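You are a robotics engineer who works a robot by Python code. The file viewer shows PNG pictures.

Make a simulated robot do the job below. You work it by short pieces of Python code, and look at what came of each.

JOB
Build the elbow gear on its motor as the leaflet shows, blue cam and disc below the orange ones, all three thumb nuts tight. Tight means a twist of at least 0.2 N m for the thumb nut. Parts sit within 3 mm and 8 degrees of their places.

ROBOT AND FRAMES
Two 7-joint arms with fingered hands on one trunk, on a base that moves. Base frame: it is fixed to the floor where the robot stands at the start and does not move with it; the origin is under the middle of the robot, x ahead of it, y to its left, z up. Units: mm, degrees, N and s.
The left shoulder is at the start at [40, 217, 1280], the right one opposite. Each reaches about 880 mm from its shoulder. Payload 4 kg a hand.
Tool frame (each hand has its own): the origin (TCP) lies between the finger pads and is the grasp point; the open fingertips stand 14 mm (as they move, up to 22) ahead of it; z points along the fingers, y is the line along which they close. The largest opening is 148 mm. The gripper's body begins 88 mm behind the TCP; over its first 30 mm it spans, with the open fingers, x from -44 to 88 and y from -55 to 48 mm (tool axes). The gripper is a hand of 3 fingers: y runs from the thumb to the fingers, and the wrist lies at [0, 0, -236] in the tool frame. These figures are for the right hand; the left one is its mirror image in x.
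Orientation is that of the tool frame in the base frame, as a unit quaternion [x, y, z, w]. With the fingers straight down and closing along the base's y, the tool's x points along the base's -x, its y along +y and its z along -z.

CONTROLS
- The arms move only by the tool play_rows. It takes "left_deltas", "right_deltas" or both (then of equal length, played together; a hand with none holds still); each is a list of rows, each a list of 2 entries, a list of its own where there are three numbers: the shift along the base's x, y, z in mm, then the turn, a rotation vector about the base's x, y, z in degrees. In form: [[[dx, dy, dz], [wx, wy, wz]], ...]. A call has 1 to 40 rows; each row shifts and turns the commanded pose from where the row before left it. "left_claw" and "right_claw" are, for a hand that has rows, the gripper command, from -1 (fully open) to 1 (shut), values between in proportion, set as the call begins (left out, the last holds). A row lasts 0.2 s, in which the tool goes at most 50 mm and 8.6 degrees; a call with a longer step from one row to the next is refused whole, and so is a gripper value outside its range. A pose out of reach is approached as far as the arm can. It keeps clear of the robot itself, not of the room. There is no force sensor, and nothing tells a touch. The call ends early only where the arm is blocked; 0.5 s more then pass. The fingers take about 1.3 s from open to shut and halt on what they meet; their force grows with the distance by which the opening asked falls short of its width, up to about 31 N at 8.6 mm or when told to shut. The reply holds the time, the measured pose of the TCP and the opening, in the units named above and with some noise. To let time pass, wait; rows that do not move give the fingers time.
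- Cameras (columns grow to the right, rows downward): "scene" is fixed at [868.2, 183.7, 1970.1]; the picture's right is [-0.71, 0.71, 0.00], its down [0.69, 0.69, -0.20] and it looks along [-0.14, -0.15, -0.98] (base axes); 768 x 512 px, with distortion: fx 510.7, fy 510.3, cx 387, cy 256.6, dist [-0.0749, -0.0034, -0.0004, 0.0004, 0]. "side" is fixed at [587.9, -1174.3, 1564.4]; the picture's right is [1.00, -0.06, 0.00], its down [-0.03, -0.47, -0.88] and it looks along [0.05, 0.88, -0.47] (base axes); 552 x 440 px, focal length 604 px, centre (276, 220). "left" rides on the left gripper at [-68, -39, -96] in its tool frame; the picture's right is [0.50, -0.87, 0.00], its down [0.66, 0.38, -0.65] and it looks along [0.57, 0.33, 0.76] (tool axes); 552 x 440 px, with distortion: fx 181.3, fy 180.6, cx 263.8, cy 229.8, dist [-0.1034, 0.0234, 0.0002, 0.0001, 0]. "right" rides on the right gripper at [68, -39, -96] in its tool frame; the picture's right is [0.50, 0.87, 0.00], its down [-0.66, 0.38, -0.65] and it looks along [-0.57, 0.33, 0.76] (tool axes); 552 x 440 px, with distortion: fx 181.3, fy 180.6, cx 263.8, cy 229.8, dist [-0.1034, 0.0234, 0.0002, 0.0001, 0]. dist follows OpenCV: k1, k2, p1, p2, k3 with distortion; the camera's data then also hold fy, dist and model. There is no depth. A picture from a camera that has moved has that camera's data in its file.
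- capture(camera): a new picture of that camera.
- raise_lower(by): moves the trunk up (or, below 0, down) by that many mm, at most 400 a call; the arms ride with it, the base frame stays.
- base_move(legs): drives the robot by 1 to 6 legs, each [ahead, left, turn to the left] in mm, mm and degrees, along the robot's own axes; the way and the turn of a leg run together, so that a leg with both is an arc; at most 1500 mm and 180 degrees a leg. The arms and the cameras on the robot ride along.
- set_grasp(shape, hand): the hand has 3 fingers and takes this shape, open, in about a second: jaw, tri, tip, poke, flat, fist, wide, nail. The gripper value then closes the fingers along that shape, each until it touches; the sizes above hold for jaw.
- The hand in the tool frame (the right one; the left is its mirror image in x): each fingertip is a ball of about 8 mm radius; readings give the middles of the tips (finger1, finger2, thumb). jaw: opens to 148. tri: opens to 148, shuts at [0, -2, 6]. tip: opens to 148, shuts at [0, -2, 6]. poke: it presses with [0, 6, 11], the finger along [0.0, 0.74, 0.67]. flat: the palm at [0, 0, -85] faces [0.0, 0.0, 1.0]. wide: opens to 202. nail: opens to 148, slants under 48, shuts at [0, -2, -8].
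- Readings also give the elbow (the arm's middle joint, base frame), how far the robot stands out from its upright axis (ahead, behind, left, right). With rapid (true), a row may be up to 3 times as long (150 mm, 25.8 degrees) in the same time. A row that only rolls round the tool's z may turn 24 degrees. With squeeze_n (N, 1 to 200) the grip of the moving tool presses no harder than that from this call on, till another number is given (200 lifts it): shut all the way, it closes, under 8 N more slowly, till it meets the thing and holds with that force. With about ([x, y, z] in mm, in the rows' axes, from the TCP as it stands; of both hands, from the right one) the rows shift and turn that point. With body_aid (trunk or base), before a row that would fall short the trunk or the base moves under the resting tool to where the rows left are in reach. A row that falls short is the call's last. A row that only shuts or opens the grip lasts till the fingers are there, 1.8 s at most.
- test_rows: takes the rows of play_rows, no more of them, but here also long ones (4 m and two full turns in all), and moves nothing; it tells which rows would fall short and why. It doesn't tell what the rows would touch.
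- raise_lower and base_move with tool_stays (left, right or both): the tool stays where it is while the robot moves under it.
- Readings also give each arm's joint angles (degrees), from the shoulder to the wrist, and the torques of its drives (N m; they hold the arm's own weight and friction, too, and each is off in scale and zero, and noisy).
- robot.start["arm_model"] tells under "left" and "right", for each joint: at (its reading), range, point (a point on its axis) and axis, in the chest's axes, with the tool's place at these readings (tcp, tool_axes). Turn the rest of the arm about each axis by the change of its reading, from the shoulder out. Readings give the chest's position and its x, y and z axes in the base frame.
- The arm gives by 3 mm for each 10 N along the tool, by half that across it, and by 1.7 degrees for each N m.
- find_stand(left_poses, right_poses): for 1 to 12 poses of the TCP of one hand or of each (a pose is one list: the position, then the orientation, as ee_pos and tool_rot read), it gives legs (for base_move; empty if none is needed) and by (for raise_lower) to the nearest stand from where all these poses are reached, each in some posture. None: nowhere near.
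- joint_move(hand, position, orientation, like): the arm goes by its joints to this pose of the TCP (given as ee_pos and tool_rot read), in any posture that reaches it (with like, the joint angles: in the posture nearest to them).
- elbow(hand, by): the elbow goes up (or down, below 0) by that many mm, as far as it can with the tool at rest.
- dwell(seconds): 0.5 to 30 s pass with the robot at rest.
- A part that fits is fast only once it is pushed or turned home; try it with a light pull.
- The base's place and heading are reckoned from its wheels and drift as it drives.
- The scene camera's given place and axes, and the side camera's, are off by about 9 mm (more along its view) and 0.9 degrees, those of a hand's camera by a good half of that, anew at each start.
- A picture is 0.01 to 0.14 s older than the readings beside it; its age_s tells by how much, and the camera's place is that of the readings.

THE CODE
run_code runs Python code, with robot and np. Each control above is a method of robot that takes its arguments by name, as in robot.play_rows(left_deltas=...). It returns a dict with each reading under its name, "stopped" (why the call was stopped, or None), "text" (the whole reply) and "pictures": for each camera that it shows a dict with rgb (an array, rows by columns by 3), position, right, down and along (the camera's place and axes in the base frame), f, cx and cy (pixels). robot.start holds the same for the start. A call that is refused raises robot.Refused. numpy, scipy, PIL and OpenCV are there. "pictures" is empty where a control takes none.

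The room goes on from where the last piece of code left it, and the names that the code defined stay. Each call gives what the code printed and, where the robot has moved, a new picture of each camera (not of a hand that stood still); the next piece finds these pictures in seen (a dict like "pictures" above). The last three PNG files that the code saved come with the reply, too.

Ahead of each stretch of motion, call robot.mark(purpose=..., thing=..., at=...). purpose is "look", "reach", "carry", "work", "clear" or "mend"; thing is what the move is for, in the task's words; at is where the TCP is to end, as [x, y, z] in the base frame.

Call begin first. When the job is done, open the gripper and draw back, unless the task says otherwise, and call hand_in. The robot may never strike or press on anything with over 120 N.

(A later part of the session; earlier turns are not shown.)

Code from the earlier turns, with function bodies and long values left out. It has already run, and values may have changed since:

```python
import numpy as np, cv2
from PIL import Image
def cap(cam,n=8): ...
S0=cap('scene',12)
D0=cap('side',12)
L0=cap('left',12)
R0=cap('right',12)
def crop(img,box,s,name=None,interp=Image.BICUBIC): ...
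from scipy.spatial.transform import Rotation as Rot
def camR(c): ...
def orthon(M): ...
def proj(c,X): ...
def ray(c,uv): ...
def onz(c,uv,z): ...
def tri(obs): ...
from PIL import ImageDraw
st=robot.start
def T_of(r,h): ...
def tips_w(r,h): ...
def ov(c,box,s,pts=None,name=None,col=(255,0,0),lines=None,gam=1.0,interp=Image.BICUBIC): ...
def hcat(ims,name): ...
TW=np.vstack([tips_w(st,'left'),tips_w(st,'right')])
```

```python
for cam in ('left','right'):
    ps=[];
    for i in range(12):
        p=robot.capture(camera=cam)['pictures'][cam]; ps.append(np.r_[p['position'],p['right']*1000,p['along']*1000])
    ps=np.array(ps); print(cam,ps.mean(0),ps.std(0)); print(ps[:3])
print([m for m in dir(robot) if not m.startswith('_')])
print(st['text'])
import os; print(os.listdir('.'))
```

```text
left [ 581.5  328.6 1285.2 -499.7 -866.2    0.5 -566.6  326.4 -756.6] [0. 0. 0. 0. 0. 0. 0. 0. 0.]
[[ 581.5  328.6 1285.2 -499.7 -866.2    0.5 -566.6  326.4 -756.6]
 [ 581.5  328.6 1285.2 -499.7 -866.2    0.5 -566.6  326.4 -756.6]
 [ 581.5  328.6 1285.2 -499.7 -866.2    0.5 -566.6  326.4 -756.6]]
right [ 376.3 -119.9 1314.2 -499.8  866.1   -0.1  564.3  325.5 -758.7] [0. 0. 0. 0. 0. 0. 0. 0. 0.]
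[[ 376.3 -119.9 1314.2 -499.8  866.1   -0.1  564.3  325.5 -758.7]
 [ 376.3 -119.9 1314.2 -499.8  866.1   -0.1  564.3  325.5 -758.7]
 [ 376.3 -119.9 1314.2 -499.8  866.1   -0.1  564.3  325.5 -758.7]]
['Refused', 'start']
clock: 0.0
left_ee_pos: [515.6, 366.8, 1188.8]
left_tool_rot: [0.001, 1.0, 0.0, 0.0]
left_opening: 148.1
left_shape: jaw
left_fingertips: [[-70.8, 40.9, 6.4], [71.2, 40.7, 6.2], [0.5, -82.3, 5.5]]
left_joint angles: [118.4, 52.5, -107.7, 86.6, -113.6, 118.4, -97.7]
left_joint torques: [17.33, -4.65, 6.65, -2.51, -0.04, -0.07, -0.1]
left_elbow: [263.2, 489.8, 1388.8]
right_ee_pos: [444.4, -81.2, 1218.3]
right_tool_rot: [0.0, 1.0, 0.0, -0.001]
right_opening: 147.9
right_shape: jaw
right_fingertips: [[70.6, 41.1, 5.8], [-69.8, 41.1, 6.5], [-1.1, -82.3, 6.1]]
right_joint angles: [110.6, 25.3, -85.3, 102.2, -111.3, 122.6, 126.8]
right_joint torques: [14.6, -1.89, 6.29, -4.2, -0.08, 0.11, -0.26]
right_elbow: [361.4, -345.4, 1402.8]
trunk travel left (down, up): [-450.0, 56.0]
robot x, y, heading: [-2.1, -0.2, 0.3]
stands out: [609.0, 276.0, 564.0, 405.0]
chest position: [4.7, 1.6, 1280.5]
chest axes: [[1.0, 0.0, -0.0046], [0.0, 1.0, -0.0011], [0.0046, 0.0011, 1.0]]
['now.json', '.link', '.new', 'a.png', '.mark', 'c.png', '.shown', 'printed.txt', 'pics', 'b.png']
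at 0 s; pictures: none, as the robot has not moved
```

```python
from scipy.optimize import least_squares
def cc(box0,s,d): return {k:(box0[0]+v[0]/s,box0[1]+v[1]/s) for k,v in d.items()}
oS={}; oD={}; oR={}; oL={}
oS.update(cc((350,190),5,dict(A=(203,91),B=(517,219),C=(396,513),D=(78,374),sA=(216,121),sB=(485,233),sC=(377,477),sD=(106,360),
 h1=(225,235),h2=(373,218),h3=(315,353),n1=(715,244),n2=(983,449),n3=(322,967),red=(574,553),c1=(923,669),c2=(1066,678),c3=(995,801),hub=(1001,714),
 p1=(768,869),p2=(865,910),p3=(963,951),w1=(716,806),w2=(1005,931),w3=(977,1012),w4=(684,887),od=(719,1157),
 lfA=(316,547),lfB=(256,880))))
oS.update(cc((200,135),9,dict(bd=(740,234),oc=(542,721),bc=(176,982),lfC=(338,1068))))
oS.update(cc((395,10),6,dict(rT=(106,130),rF2=(250,574),rF1=(601,256))))
oS.update(cc((560,225),6,dict(lT=(113,112),lF1=(291,640))))
oD.update(cc((190,150),8,dict(B=(320,714),A=(524,982),D=(1000,862),sB=(367,723),sA=(543,946),sD=(944,850),h2=(521,622),h3=(725,577),h1=(706,686),
 n1=(154,563),n2=(126,355),red=(645,386),p3=(631,122),p2=(681,165),p1=(736,213),w2=(555,187),w1=(718,335),w4=(816,314),od=(996,215),hub=(370,250),lfA=(884,645))))
oD.update(cc((280,305),7,dict(bd=(238,309),oc=(675,143),bc=(1097,166))))
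oD.update(cc((110,0),8,dict(rF1=(167,825),rF2=(776,818),rT=(411,997),lT=(826,588),lF1=(1065,486))))
oD.update(cc((290,110),5,dict(lfB=(316,50),lfD=(1030,355),lfC=(668,1030))))
oS['lfD']=(171.5,303.2)
oR.update(cc((220,165),8,dict(A=(196,148),B=(622,200),C=(540,497),D=(177,462),sA=(222,181),sB=(583,224),sD=(200,445),h2=(450,352),h1=(284,410),h3=(421,491),
 n1=(872,193),n2=(1176,331),n3=(542,803),red=(729,572),hub=(1156,535),od=(877,820),lfA=(463,546))))
oR.update(cc((70,130),3.5,dict(oc=(319,293),bc=(290,363),lfC=(334,368),lfB=(742,674))))
oL.update(cc((100,0),4,dict(n1=(989,348),n2=(742,528),hub=(534,475),c1=(583,423),c2=(555,543),c3=(469,454),p1=(415,164),p2=(371,270),p3=(329,364),
 w4=(420,79),w1=(499,155),w2=(363,429),w3=(296,379),B=(1101,137),sB=(1113,79),red=(783,13))))
fixed=dict(lF1=TW[0],lT=TW[2],rF1=TW[3],rF2=TW[4],rT=TW[5])
def corr(c,d):
    # d: 3 shift + 3 rotvec(deg), both in the camera's own axes
    q={k:v for k,v in c.items() if k not in('all','r')}
    R=orthon(camR(c)); q['position']=c['position']+R.T@d[:3]
    Rn=(R.T@Rot.from_rotvec(np.radians(d[3:6])).as_matrix()).T
    q['right'],q['down'],q['along']=Rn
    return q
views=[('scene',S0,oS),('side',D0,oD),('right',R0,oR),('left',L0,oL)]
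names=sorted(set(k for v in views for k in v[2] if sum(k in w[2] for w in views)>=2 and k not in fixed))
X0=np.array([tri([(c,o[k]) for _,c,o in views if k in o])[0] for k in names])
pri={'scene':[4,4,8,.55,.55,.55],'side':[4,4,8,.55,.55,.55],'right':[2.5,2.5,4,.35,.35,.35],'left':[2.5,2.5,4,.35,.35,.35]}
def res(x,verbose=False):
    X=dict(zip(names,x[24:].reshape(-1,3))); X.update(fixed); out=[]
    for i,(n,c,o) in enumerate(views):
        d=x[6*i:6*i+6]; q=corr(c,d); out.append(d/pri[n])
        ks=[k for k in o if k in X]
        e=proj(q,[X[k] for k in ks])-np.array([o[k] for k in ks])
        w=np.array([0.9 if k in fixed else 0.3 for k in ks])
        if verbose: print(n,d,{k:tuple(np.round(v,1)) for k,v in zip(ks,e) if np.abs(v).max()>0.45})
        out.append((e/w[:,None]).ravel())
    for grp in (['A','B','C','D'],['sA','sB','sC','sD'],['h1','h2','h3'],['n1','n2','n3'],['p1','p2','p3'],['w1','w2','w3','w4'],['od','bd'],['oc','bc'],['c1','c2','c3'],['lfA','lfC'],['lfB','lfD']):
        z=np.array([X[k][2] for k in grp]); out.append((z-z.mean())/0.3)
    return np.concatenate(out)
sol=least_squares(res,np.r_[np.zeros(24),X0.ravel()],loss='soft_l1',f_scale=2)
res(sol.x,True)
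PT=dict(zip(names,sol.x[24:].reshape(-1,3)))
for k in names: print(k,PT[k])
CAL={v[0]:sol.x[6*i:6*i+6].copy() for i,v in enumerate(views)}
```

```text
Traceback (most recent call last):
  File "code7", line 47, in <module>
    sol=least_squares(res,np.r_[np.zeros(24),X0.ravel()],loss='soft_l1',f_scale=2)
  File "code7", line 45, in res
    z=np.array([X[k][2] for k in grp]); out.append((z-z.mean())/0.3)
                ~^^^
KeyError: 'sC'
at 0 s; pictures: none, as the robot has not moved
```

```python
def res(x,verbose=False):
    X=dict(zip(names,x[24:].reshape(-1,3))); X.update(fixed); out=[]
    for i,(n,c,o) in enumerate(views):
        d=x[6*i:6*i+6]; q=corr(c,d); out.append(d/pri[n])
        ks=[k for k in o if k in X]
        e=proj(q,[X[k] for k in ks])-np.array([o[k] for k in ks])
        w=np.array([0.9 if k in fixed else 0.3 for k in ks])
        if verbose: print(n,d,{k:np.round(v,1).tolist() for k,v in zip(ks,e) if np.abs(v).max()>0.45})
        out.append((e/w[:,None]).ravel())
    for grp in (['A','B','C','D'],['sA','sB','sD'],['h1','h2','h3'],['n1','n2','n3'],['p1','p2','p3'],['w1','w2','w3','w4'],['od','bd'],['oc','bc'],['c1','c2','c3'],['lfA','lfC'],['lfB','lfD']):
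        z=np.array([X[k][2] for k in grp]); out.append((z-z.mean())/0.3)
    return np.concatenate(out)
sol=least_squares(res,np.r_[np.zeros(24),X0.ravel()],loss='soft_l1',f_scale=2)
res(sol.x,True)
PT=dict(zip(names,sol.x[24:].reshape(-1,3)))
for k in names: print(k,PT[k])
CAL={v[0]:sol.x[6*i:6*i+6].copy() for i,v in enumerate(views)}
```

```text
scene [ 2.55 -0.24 -6.71 -0.37  0.56 -0.07] {'red': [1.1, -0.1], 'rT': [0.0, 0.8], 'rF2': [0.5, -0.9], 'rF1': [-0.9, -0.5], 'lT': [0.6, 2.0], 'lF1': [-0.6, -0.4]}
side [ 2.46  0.47  7.6  -0.04 -0.38 -0.58] {'sB': [0.6, -0.1], 'red': [-0.9, 0.7], 'w1': [-0.5, -0.1], 'lfA': [0.2, -0.6], 'rF2': [-1.8, 0.3], 'lfB': [0.7, -0.1]}
right [ 3.14 -4.71 -2.48 -0.29 -0.11  0.91] {'n3': [0.2, 0.7], 'red': [0.9, -0.2], 'od': [-0.2, 0.5], 'lfA': [0.1, -0.7]}
left [ 0.82  0.56 -7.58  0.07  0.29  0.7 ] {'red': [-0.2, -1.0]}
A [606.32 -47.17 827.68]
B [547.56 100.3  827.97]
C [685.36 155.97 827.8 ]
D [743.33   8.47 827.85]
bc [ 948.61 -263.54  831.58]
bd [ 707.65 -311.67  830.99]
c1 [567.26 374.95 824.8 ]
c2 [523.26 424.49 824.78]
c3 [587.94 438.15 824.8 ]
h1 [659.35  18.18 882.45]
h2 [607.67  58.51 882.39]
h3 [668.72  83.08 882.39]
hub [560.56 410.91 839.5 ]
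lfA [722.45 140.69 827.71]
lfB [ 850.88  217.18 1085.8 ]
lfC [ 935.01 -218.74  827.87]
lfD [1062.89 -144.52 1085.74]
n1 [494.81 173.43 841.71]
n2 [477.91 324.77 841.68]
n3 [853.03 271.72 841.57]
oc [ 835.13 -248.51  831.61]
od [789.24 452.89 830.94]
p1 [689.37 377.48 867.53]
p2 [672.32 418.91 867.56]
p3 [655.68 461.15 867.5 ]
red [648.7  225.61 873.33]
sA [612.47 -32.4  829.05]
sB [563.1   93.76 829.06]
sD [728.82  13.11 829.12]
w1 [680.13 347.1  835.12]
w2 [628.94 477.1  835.09]
w3 [665.32 491.27 835.22]
w4 [716.62 361.53 835.23]
at 0 s; pictures: none, as the robot has not moved
```

```python
Sc=corr(S0,CAL['scene']); Dc=corr(D0,CAL['side']); Rc=corr(R0,CAL['right']); Lc=corr(L0,CAL['left'])
def rect(c,cen,half,ppm=8,grid=10,gam=1.0,ret=False,axes=None):
    # top view: picture up = +x, picture left = +y
    n=int(2*half*ppm); a=(np.arange(n)+0.5)/ppm-half
    U,V=np.meshgrid(a,a)
    if axes is None: eu,ev=np.array([0,-1.,0]),np.array([-1.,0,0])
    else: eu,ev=map(np.array,axes)
    X=np.array(cen,float)+U.reshape(-1,1)*eu+V.reshape(-1,1)*ev
    uv=proj(c,X).reshape(n,n,2).astype(np.float32)-0.5
    src=c['f32'].astype(np.float32) if 'f32' in c else c['rgb'].astype(np.float32)
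    im=np.clip(cv2.remap(src,uv[...,0],uv[...,1],cv2.INTER_CUBIC),0,255)
    if ret: return im
    im=Image.fromarray((255*(im/255)**gam).astype(np.uint8)); d=ImageDraw.Draw(im)
    if grid:
        k=int(half//grid)
        for i in range(-k,k+1):
            for j in range(-k,k+1):
                u=(half+i*grid)*ppm; v=(half+j*grid)*ppm; r=5 if i==0 and j==0 else 1
                d.line([u-r,v,u+r,v],fill=(255,0,255)); d.line([u,v-r,u,v+r],fill=(255,0,255))
    return im
M=np.mean([PT['h1'],PT['h2'],PT['h3']],0); print(M)
def vcat(ims,name):
    W=max(i.width for i in ims); H=sum(i.height for i in ims); o=Image.new('RGB',(W,H)); y=0
    for i in ims: o.paste(i,(0,y)); y+=i.height
    o.save(name); return o
vcat([hcat([rect(c,PT['bd'],40,7) for c in (Sc,Dc)],'t.png'),hcat([rect(c,PT['od'],40,7) for c in (Sc,Dc)],'t.png')],'a.png')
vcat([hcat([rect(c,PT[k],16,14,5) for c in (Sc,Dc,Rc)],'t.png') for k in('bc','oc')],'b.png')
hcat([rect(c,M,56,5,gam=2) for c in (Sc,Dc,Rc)],'c.png')
```

```text
[645.25  53.26 882.41]
at 0 s; pictures: t.png, b.png, c.png
```

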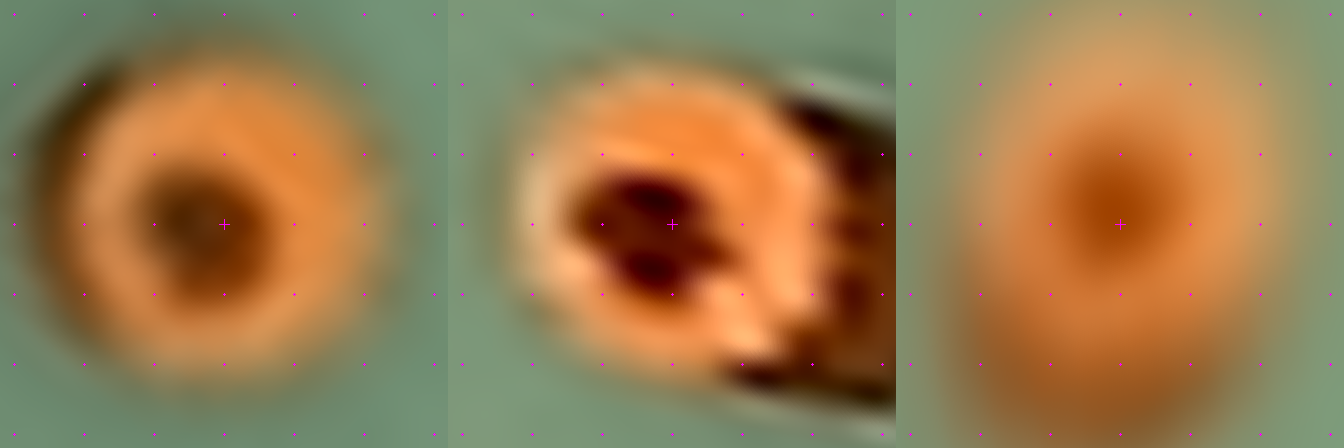

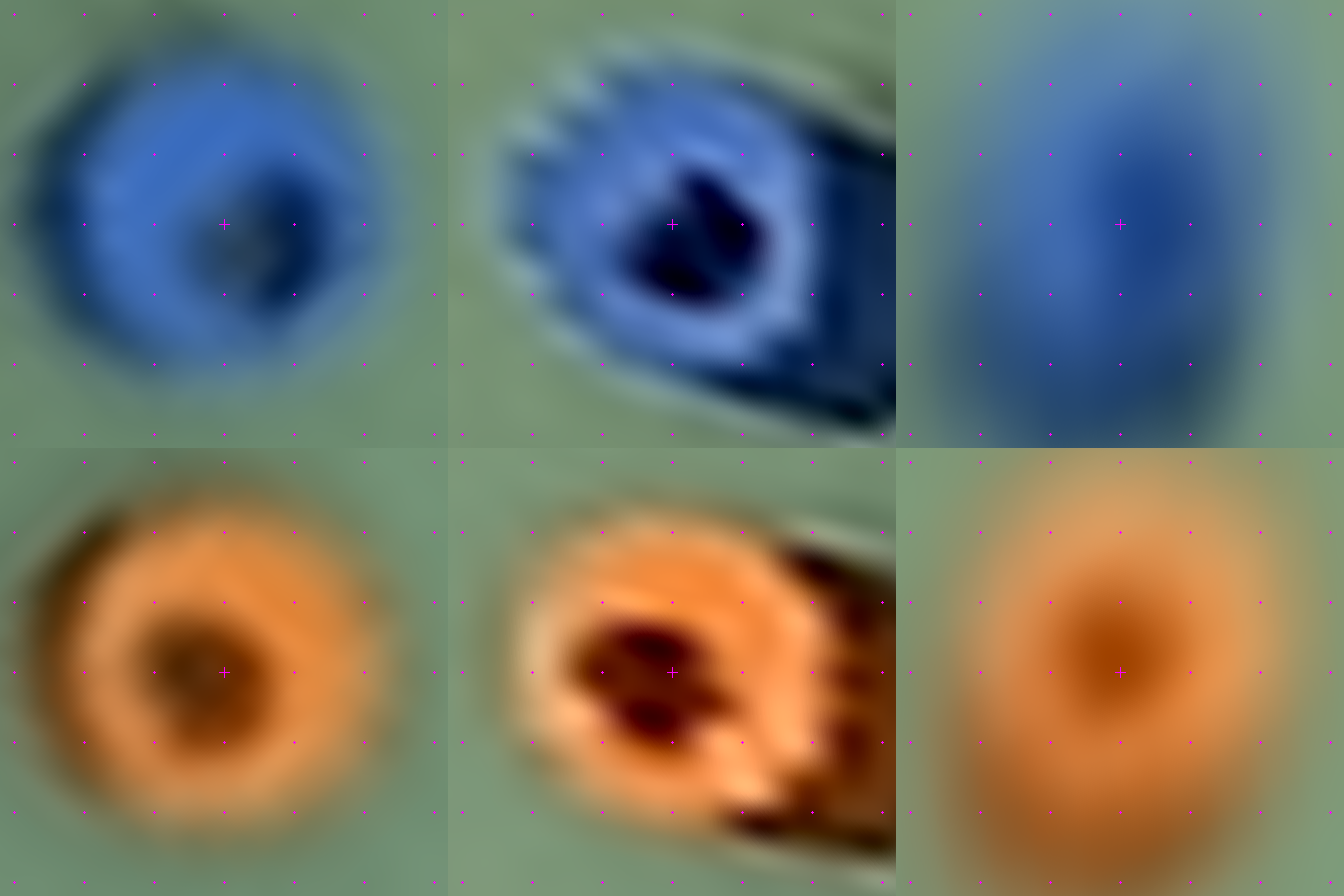

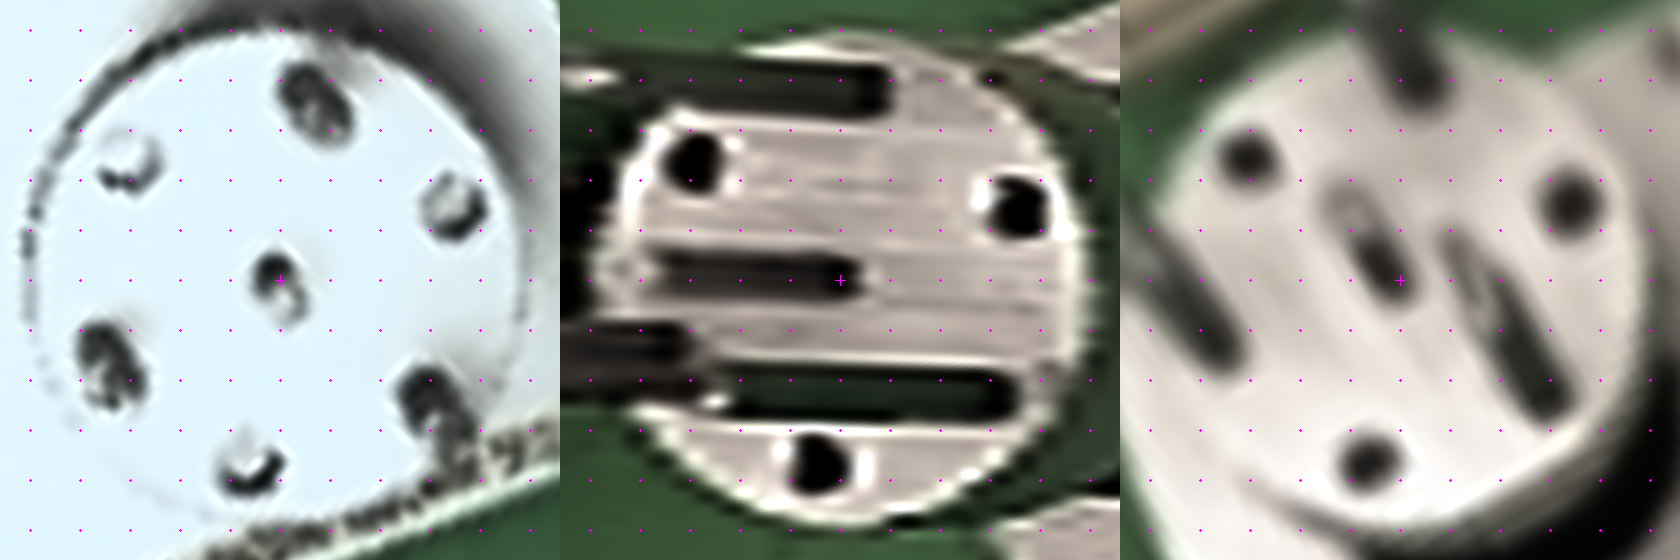

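```python
def hcat(ims,name=None):
    W=sum(i.width for i in ims); H=max(i.height for i in ims); o=Image.new('RGB',(W,H)); x=0
    for i in ims: o.paste(i,(x,0)); x+=i.width
    if name: o.save(name)
    return o
def vcat(ims,name=None):
    W=max(i.width for i in ims); H=sum(i.height for i in ims); o=Image.new('RGB',(W,H)); y=0
    for i in ims: o.paste(i,(0,y)); y+=i.height
    if name: o.save(name)
    return o
vcat([hcat([rect(c,PT['bd'],40,7) for c in (Sc,Dc)]),hcat([rect(c,PT['od'],40,7) for c in (Sc,Dc)])],'a.png')
LFc=np.mean([PT[k] for k in('lfA','lfB','lfC','lfD')],0); eu=PT['lfC']-PT['lfA']; eu/=np.linalg.norm(eu); ev=PT['lfA']-PT['lfB']; ev/=np.linalg.norm(ev)
LFax=(eu,ev)
rect(Dc,LFc,215,3.4,0,axes=LFax).crop((0,200,1462,1270)).save('b.png')
rect(Sc,LFc,215,3.4,0,axes=LFax).crop((0,200,1462,1270)).save('c.png')
```

```text
at 0 s; pictures: a.png, b.png, c.png
```

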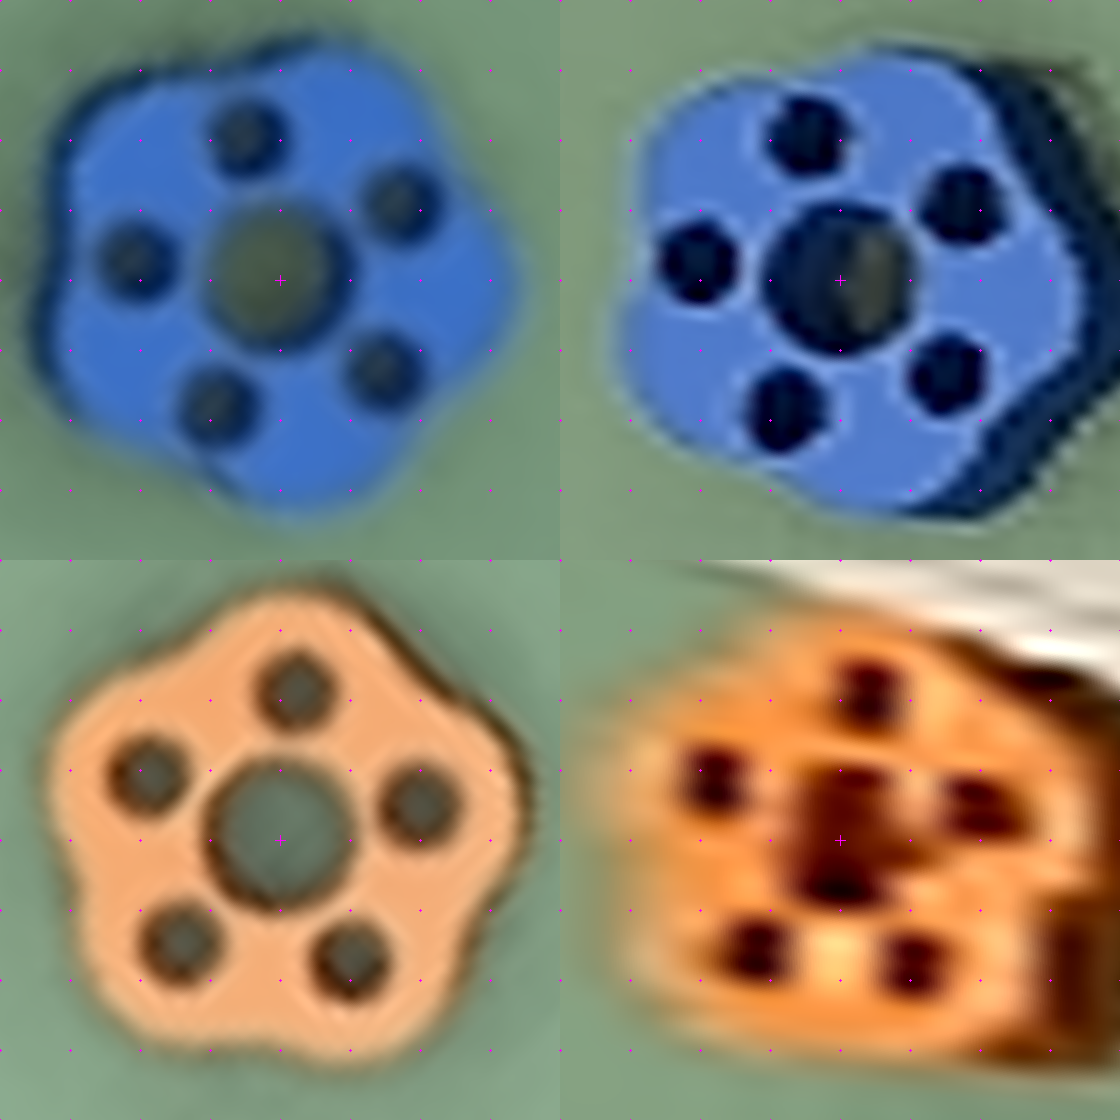

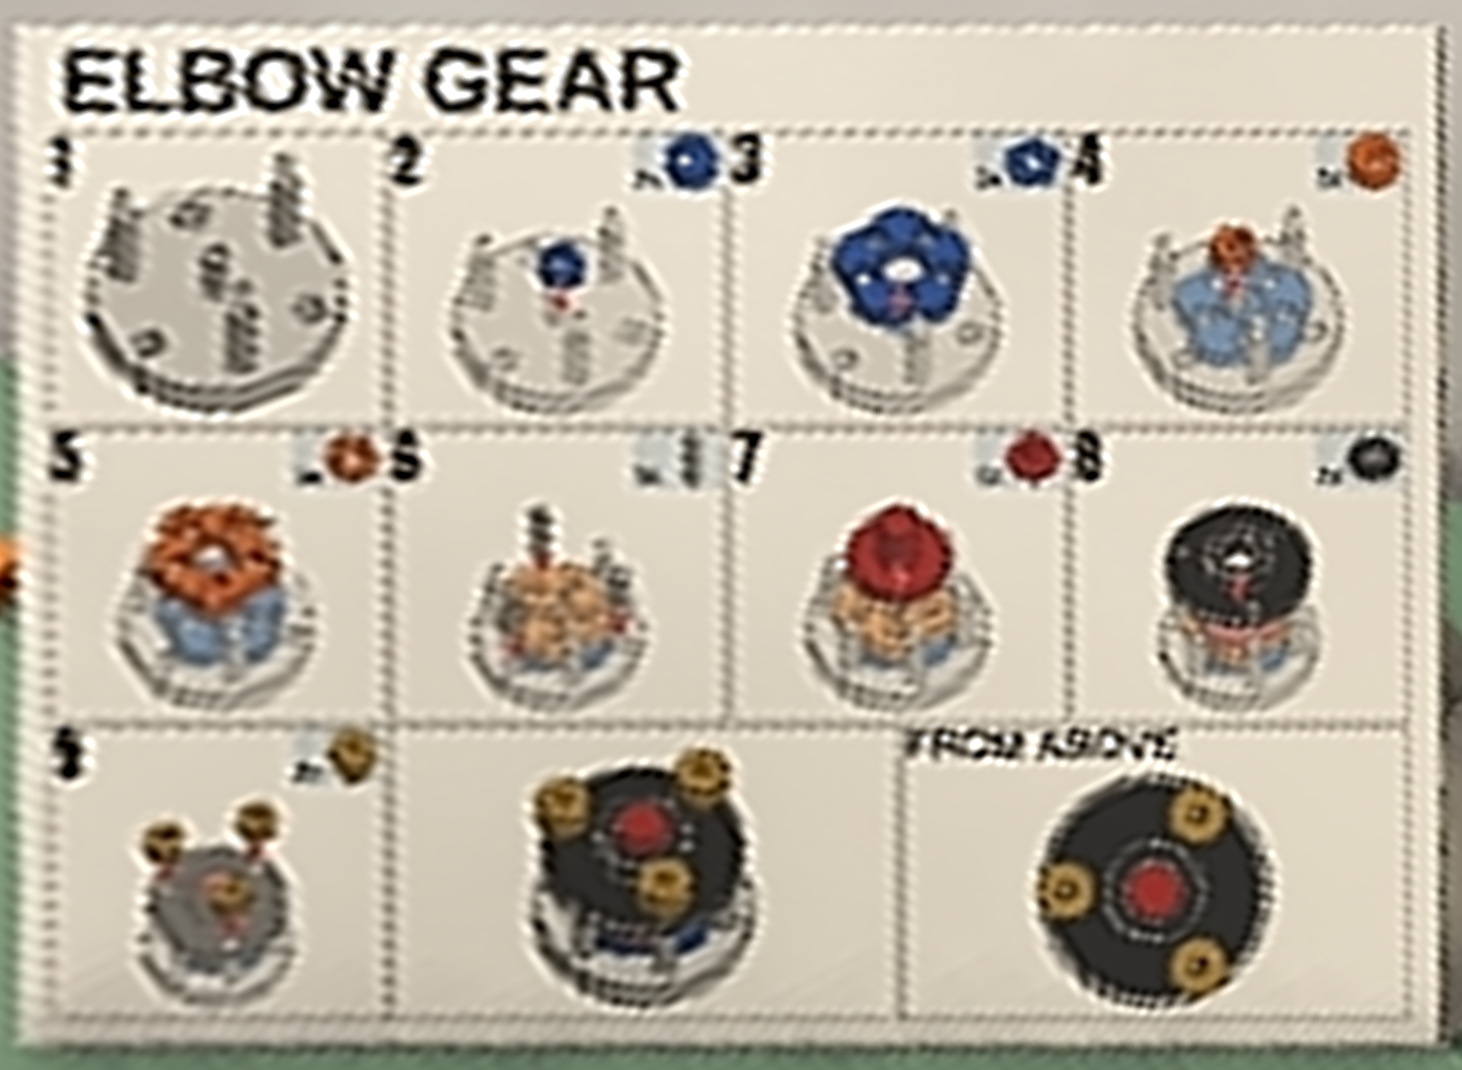

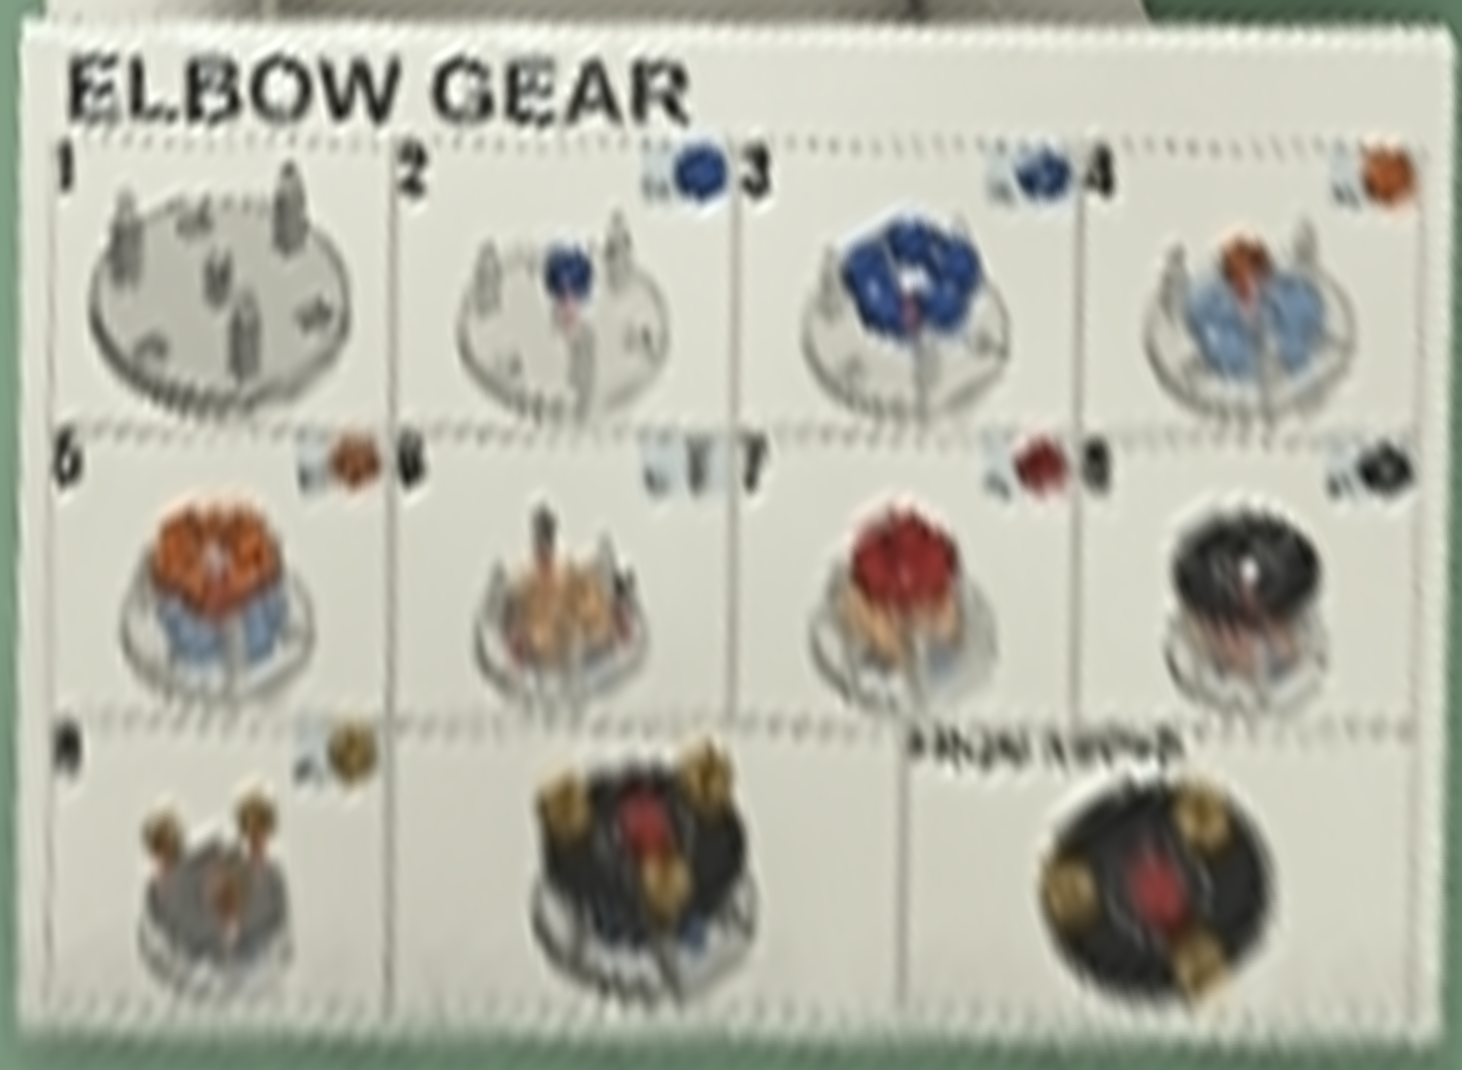

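```python
ZT=822.0
print('table corners',onz(Sc,[(251,111.5),(626,279),(136,333),(570,460)],ZT))
print(onz(Dc,[(149.5,183.5),(302,423),(328.5,152.5)],ZT))
def Rdown(yaw):  # fingers down; yaw 0 = start orientation
    return Rot.from_euler('z',yaw,degrees=True)*Rot.from_quat([0,1,0,0])
def pose(p,yaw): return [float(v) for v in p]+[float(v) for v in Rdown(yaw).as_quat()]
rp=[pose([949,-264,828],0),pose([835,-248,828],0),pose([708,-312,828],0),pose([645,53,890],0),pose([645,53,980],0)]
lp=[pose([789,453,828],0),pose([689,377,860],0),pose([853,272,836],0),pose([478,325,836],0),pose([495,173,836],0),pose([645,53,890],0),pose([645,53,980],0)]
for a in (dict(right_poses=rp),dict(left_poses=lp),dict(left_poses=lp,right_poses=rp)):
    print(robot.find_stand(**a)['text'])
hcat([rect(Sc,(0,0,z),400,0.7,100) for z in (200,1000)],'a.png')
crop(D0['rgb'],(0,60,330,440),3,'b.png')
```

```text
table corners [[ 673.36 -467.74  822.  ]
 [ 335.68  460.28  822.  ]
 [1224.35 -248.69  822.  ]
 [ 731.18  632.54  822.  ]]
[[ 308.4   444.49  822.  ]
 [ 671.19 -477.09  822.  ]
 [ 858.99  665.38  822.  ]]
legs: [[300.0, -75.0, 0.0], [0.0, 0.0, 30.0]]
by: -300.0
legs: [[150.0, 75.0, 0.0], [0.0, 0.0, -30.0]]
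by: 0.0
legs: None
by: None
at 0 s; pictures: scene, side, a.png, b.png
```

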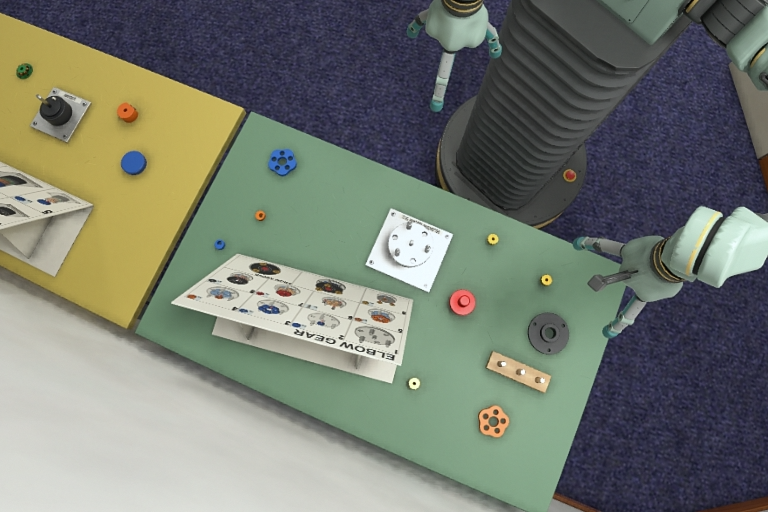

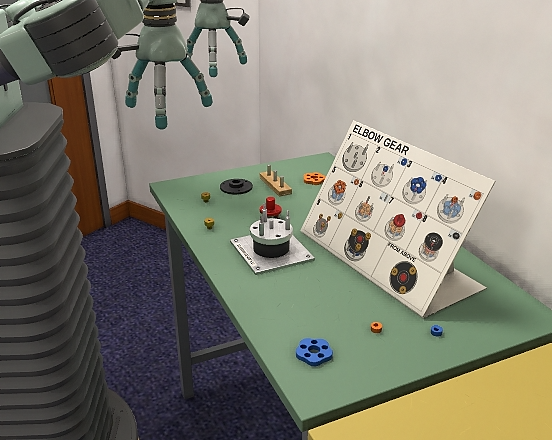

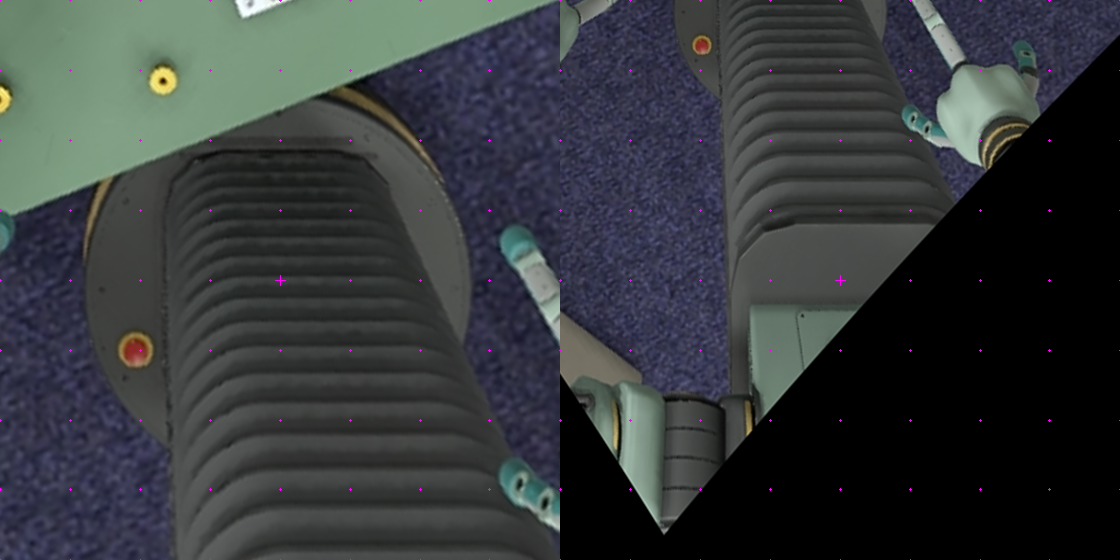

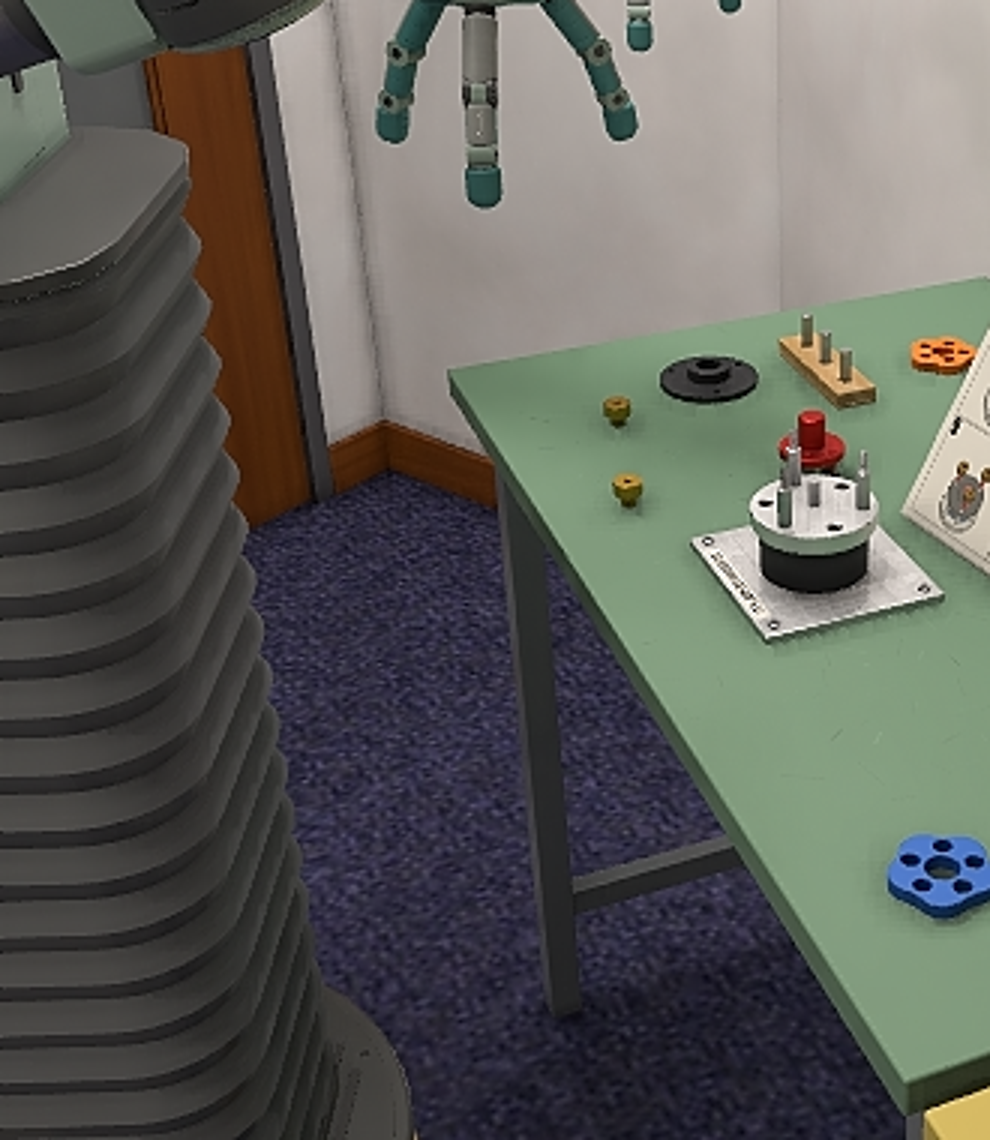

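```python
LOG=[]
def show(r,h=('left','right')):
    print('stopped',r.get('stopped'),'t',r.get('clock'),'base',r.get('robot x, y, heading'),'chest',r.get('chest position'))
    for k in ([h] if isinstance(h,str) else h):
        p,R=T_of(r,k); e=(Rot.from_matrix(R)*Rdown(0).inv()).as_euler('zyx',degrees=True)
        print(k,p,'yaw,ty,tx',e,'open',r[k+'_opening'],'elbow',r[k+'_elbow'])
        print('   q',r[k+'_joint angles'],'tau',r[k+'_joint torques'],'tips',r[k+'_fingertips'])
    LOG.append({k:v for k,v in r.items() if k!='pictures'})
th=np.radians(27); d=np.array([243.,-65.]); c,s=np.cos(th/2),np.sin(th/2)
leg=np.array([[c,s],[-s,c]])@d/(s/(th/2)); print(leg)
robot.mark(purpose='reach',thing='blue cam',at=[674,64,1218])
r=robot.base_move(legs=[[float(leg[0]),float(leg[1]),26.7]])
show(r)
```

```text
[ 223.17 -121.05]
stopped None t 2.6 base [236.4, -66.6, 26.1] chest [248.5, -59.4, 1279.4]
left [ 542.5  493.6 1188.1] yaw,ty,tx [26.13  0.09 -0.14] open 148.1 elbow [261.0, 492.1, 1390.8]
   q [118.3, 52.4, -107.7, 86.4, -113.5, 118.4, -97.8] tau [17.94, -3.99, 6.61, -2.37, -0.13, 0.03, -0.04] tips [[-70.8, 40.9, 6.4], [71.2, 40.7, 6.2], [0.5, -82.3, 5.5]]
right [ 677.8   59.5 1217.3] yaw,ty,tx [26.13  0.2  -0.16] open 147.9 elbow [716.1, -214.3, 1404.3]
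   q [110.5, 25.3, -85.4, 102.0, -111.3, 122.6, 126.7] tau [15.39, -1.31, 6.29, -4.05, 0.09, 0.2, -0.37] tips [[70.6, 41.1, 5.8], [-69.8, 41.1, 6.5], [-1.1, -82.3, 6.1]]
at 3 s; pictures: scene, right, left, side
```

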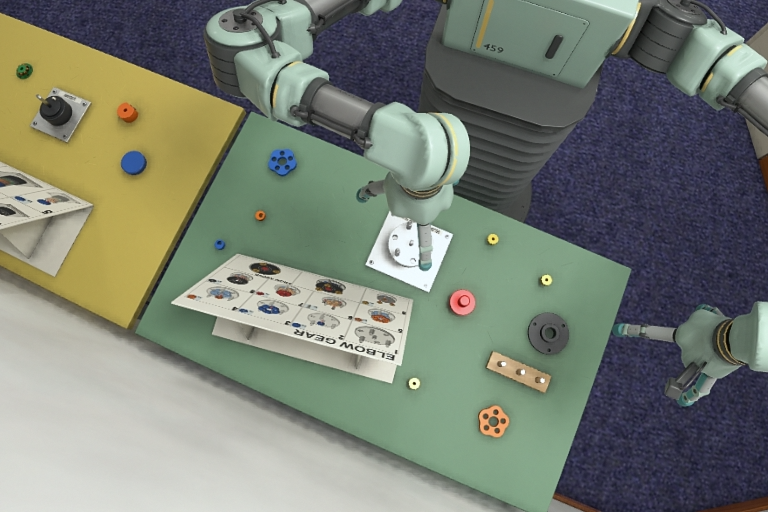

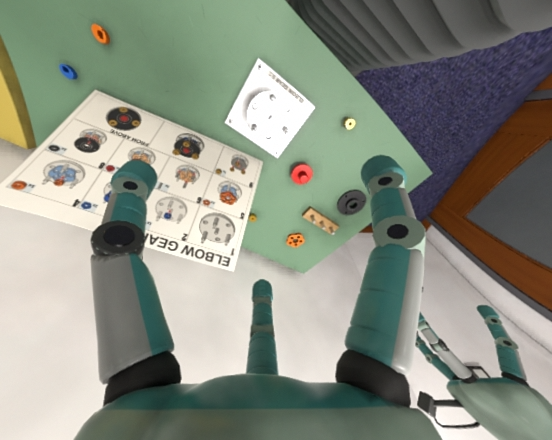

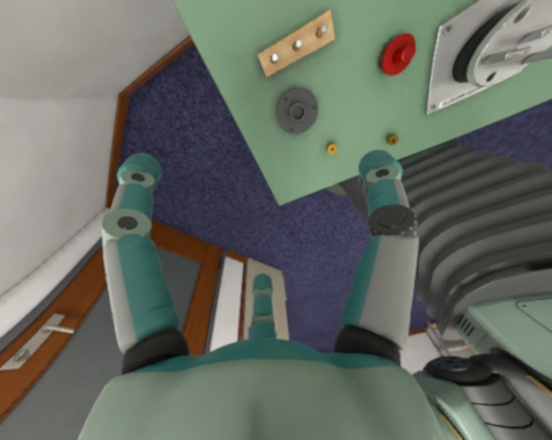

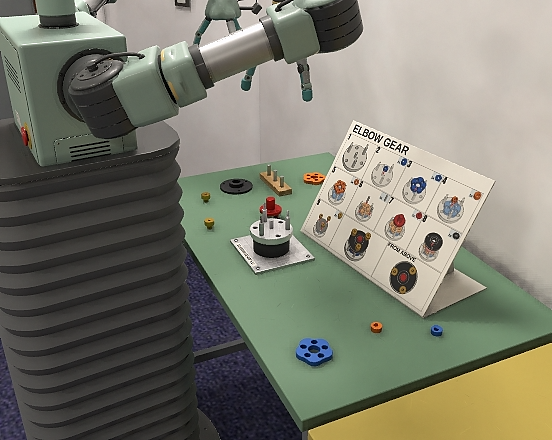

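```python
def cap(cam,n=8):
    ims=[];
    for i in range(n):
        r=robot.capture(camera=cam); p=r['pictures'][cam]; ims.append(p['rgb'].astype(np.float32))
    q=dict(p); m=np.mean(ims,0); q['rgb']=np.clip(m+0.5,0,255).astype(np.uint8); q['f32']=m; q['cam']=cam
    q['read']=LOG[-1] if LOG else None
    return q
def Hof(c,r,h):
    p,R=T_of(r,h); return R.T@(c['position']-p), (camR(c)@R)
S1=cap('scene'); D1=cap('side'); R1=cap('right'); L1=cap('left',16)
for c,rr,h in ((R0,st,'right'),(R1,r,'right'),(L0,st,'left'),(L1,r,'left')):
    a,b=Hof(c,rr,h); print(h,a,(b*100).ravel())
robot.mark(purpose='reach',thing='blue cam',at=[678,60,1007])
r=robot.raise_lower(by=-210)
show(r)
S2=cap('scene'); D2=cap('side'); R2=cap('right'); L2=cap('left',16)
for c,rr,h in ((R2,r,'right'),(L2,r,'left')):
    a,b=Hof(c,rr,h); print(h,a,(b*100).ravel())
Image.fromarray(R2['rgb']).resize((1380,1100),Image.BICUBIC).save('a.png')
crop(D2['rgb'],(150,0,450,300),4,'b.png')
```

```text
right [ 68.29 -38.7  -95.76] [ 49.98  86.61   0.11 -65.58  37.94 -65.27 -56.58  32.55  75.76]
right [ 69.12 -39.8  -95.96] [ 50.06  86.57   0.13 -65.56  38.01 -65.25 -56.53  32.57  75.78]
left [-65.98 -38.07 -96.4 ] [ 49.8  -86.72  -0.05  65.6   37.7  -65.39  56.73  32.53  75.66]
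left [-66.85 -40.06 -96.2 ] [ 50.01 -86.59  -0.07  65.47  37.87 -65.41  56.67  32.67  75.64]
stopped None t 5.7 base [236.3, -66.6, 26.1] chest [245.0, -60.7, 1070.3]
left [541.  492.5 978.8] yaw,ty,tx [26.13 -0.03 -0.11] open 148.1 elbow [260.0, 489.2, 1175.9]
   q [118.4, 52.3, -107.7, 86.3, -113.5, 118.5, -97.9] tau [17.83, -5.01, 6.42, -2.84, 0.04, 0.0, -0.13] tips [[-70.8, 40.9, 6.4], [71.2, 40.7, 6.2], [0.5, -82.3, 5.5]]
right [ 677.    57.6 1009.3] yaw,ty,tx [26.13  0.06 -0.25] open 147.9 elbow [717.5, -214.8, 1195.4]
   q [110.6, 25.4, -85.4, 102.0, -111.4, 122.7, 126.5] tau [15.16, -0.73, 6.15, -4.99, 0.0, 0.16, -0.4] tips [[70.6, 41.1, 5.8], [-69.8, 41.1, 6.5], [-1.1, -82.3, 6.1]]
right [ 68.94 -38.82 -94.77] [ 50.04  86.58  -0.27 -65.56  37.7  -65.43 -56.55  32.91  75.63]
left [-67.83 -39.61 -96.85] [ 49.95 -86.64  -0.05  65.53  37.82 -65.38  56.67  32.62  75.66]
at 6 s; pictures: scene, right, left, side, a.png, b.png
```

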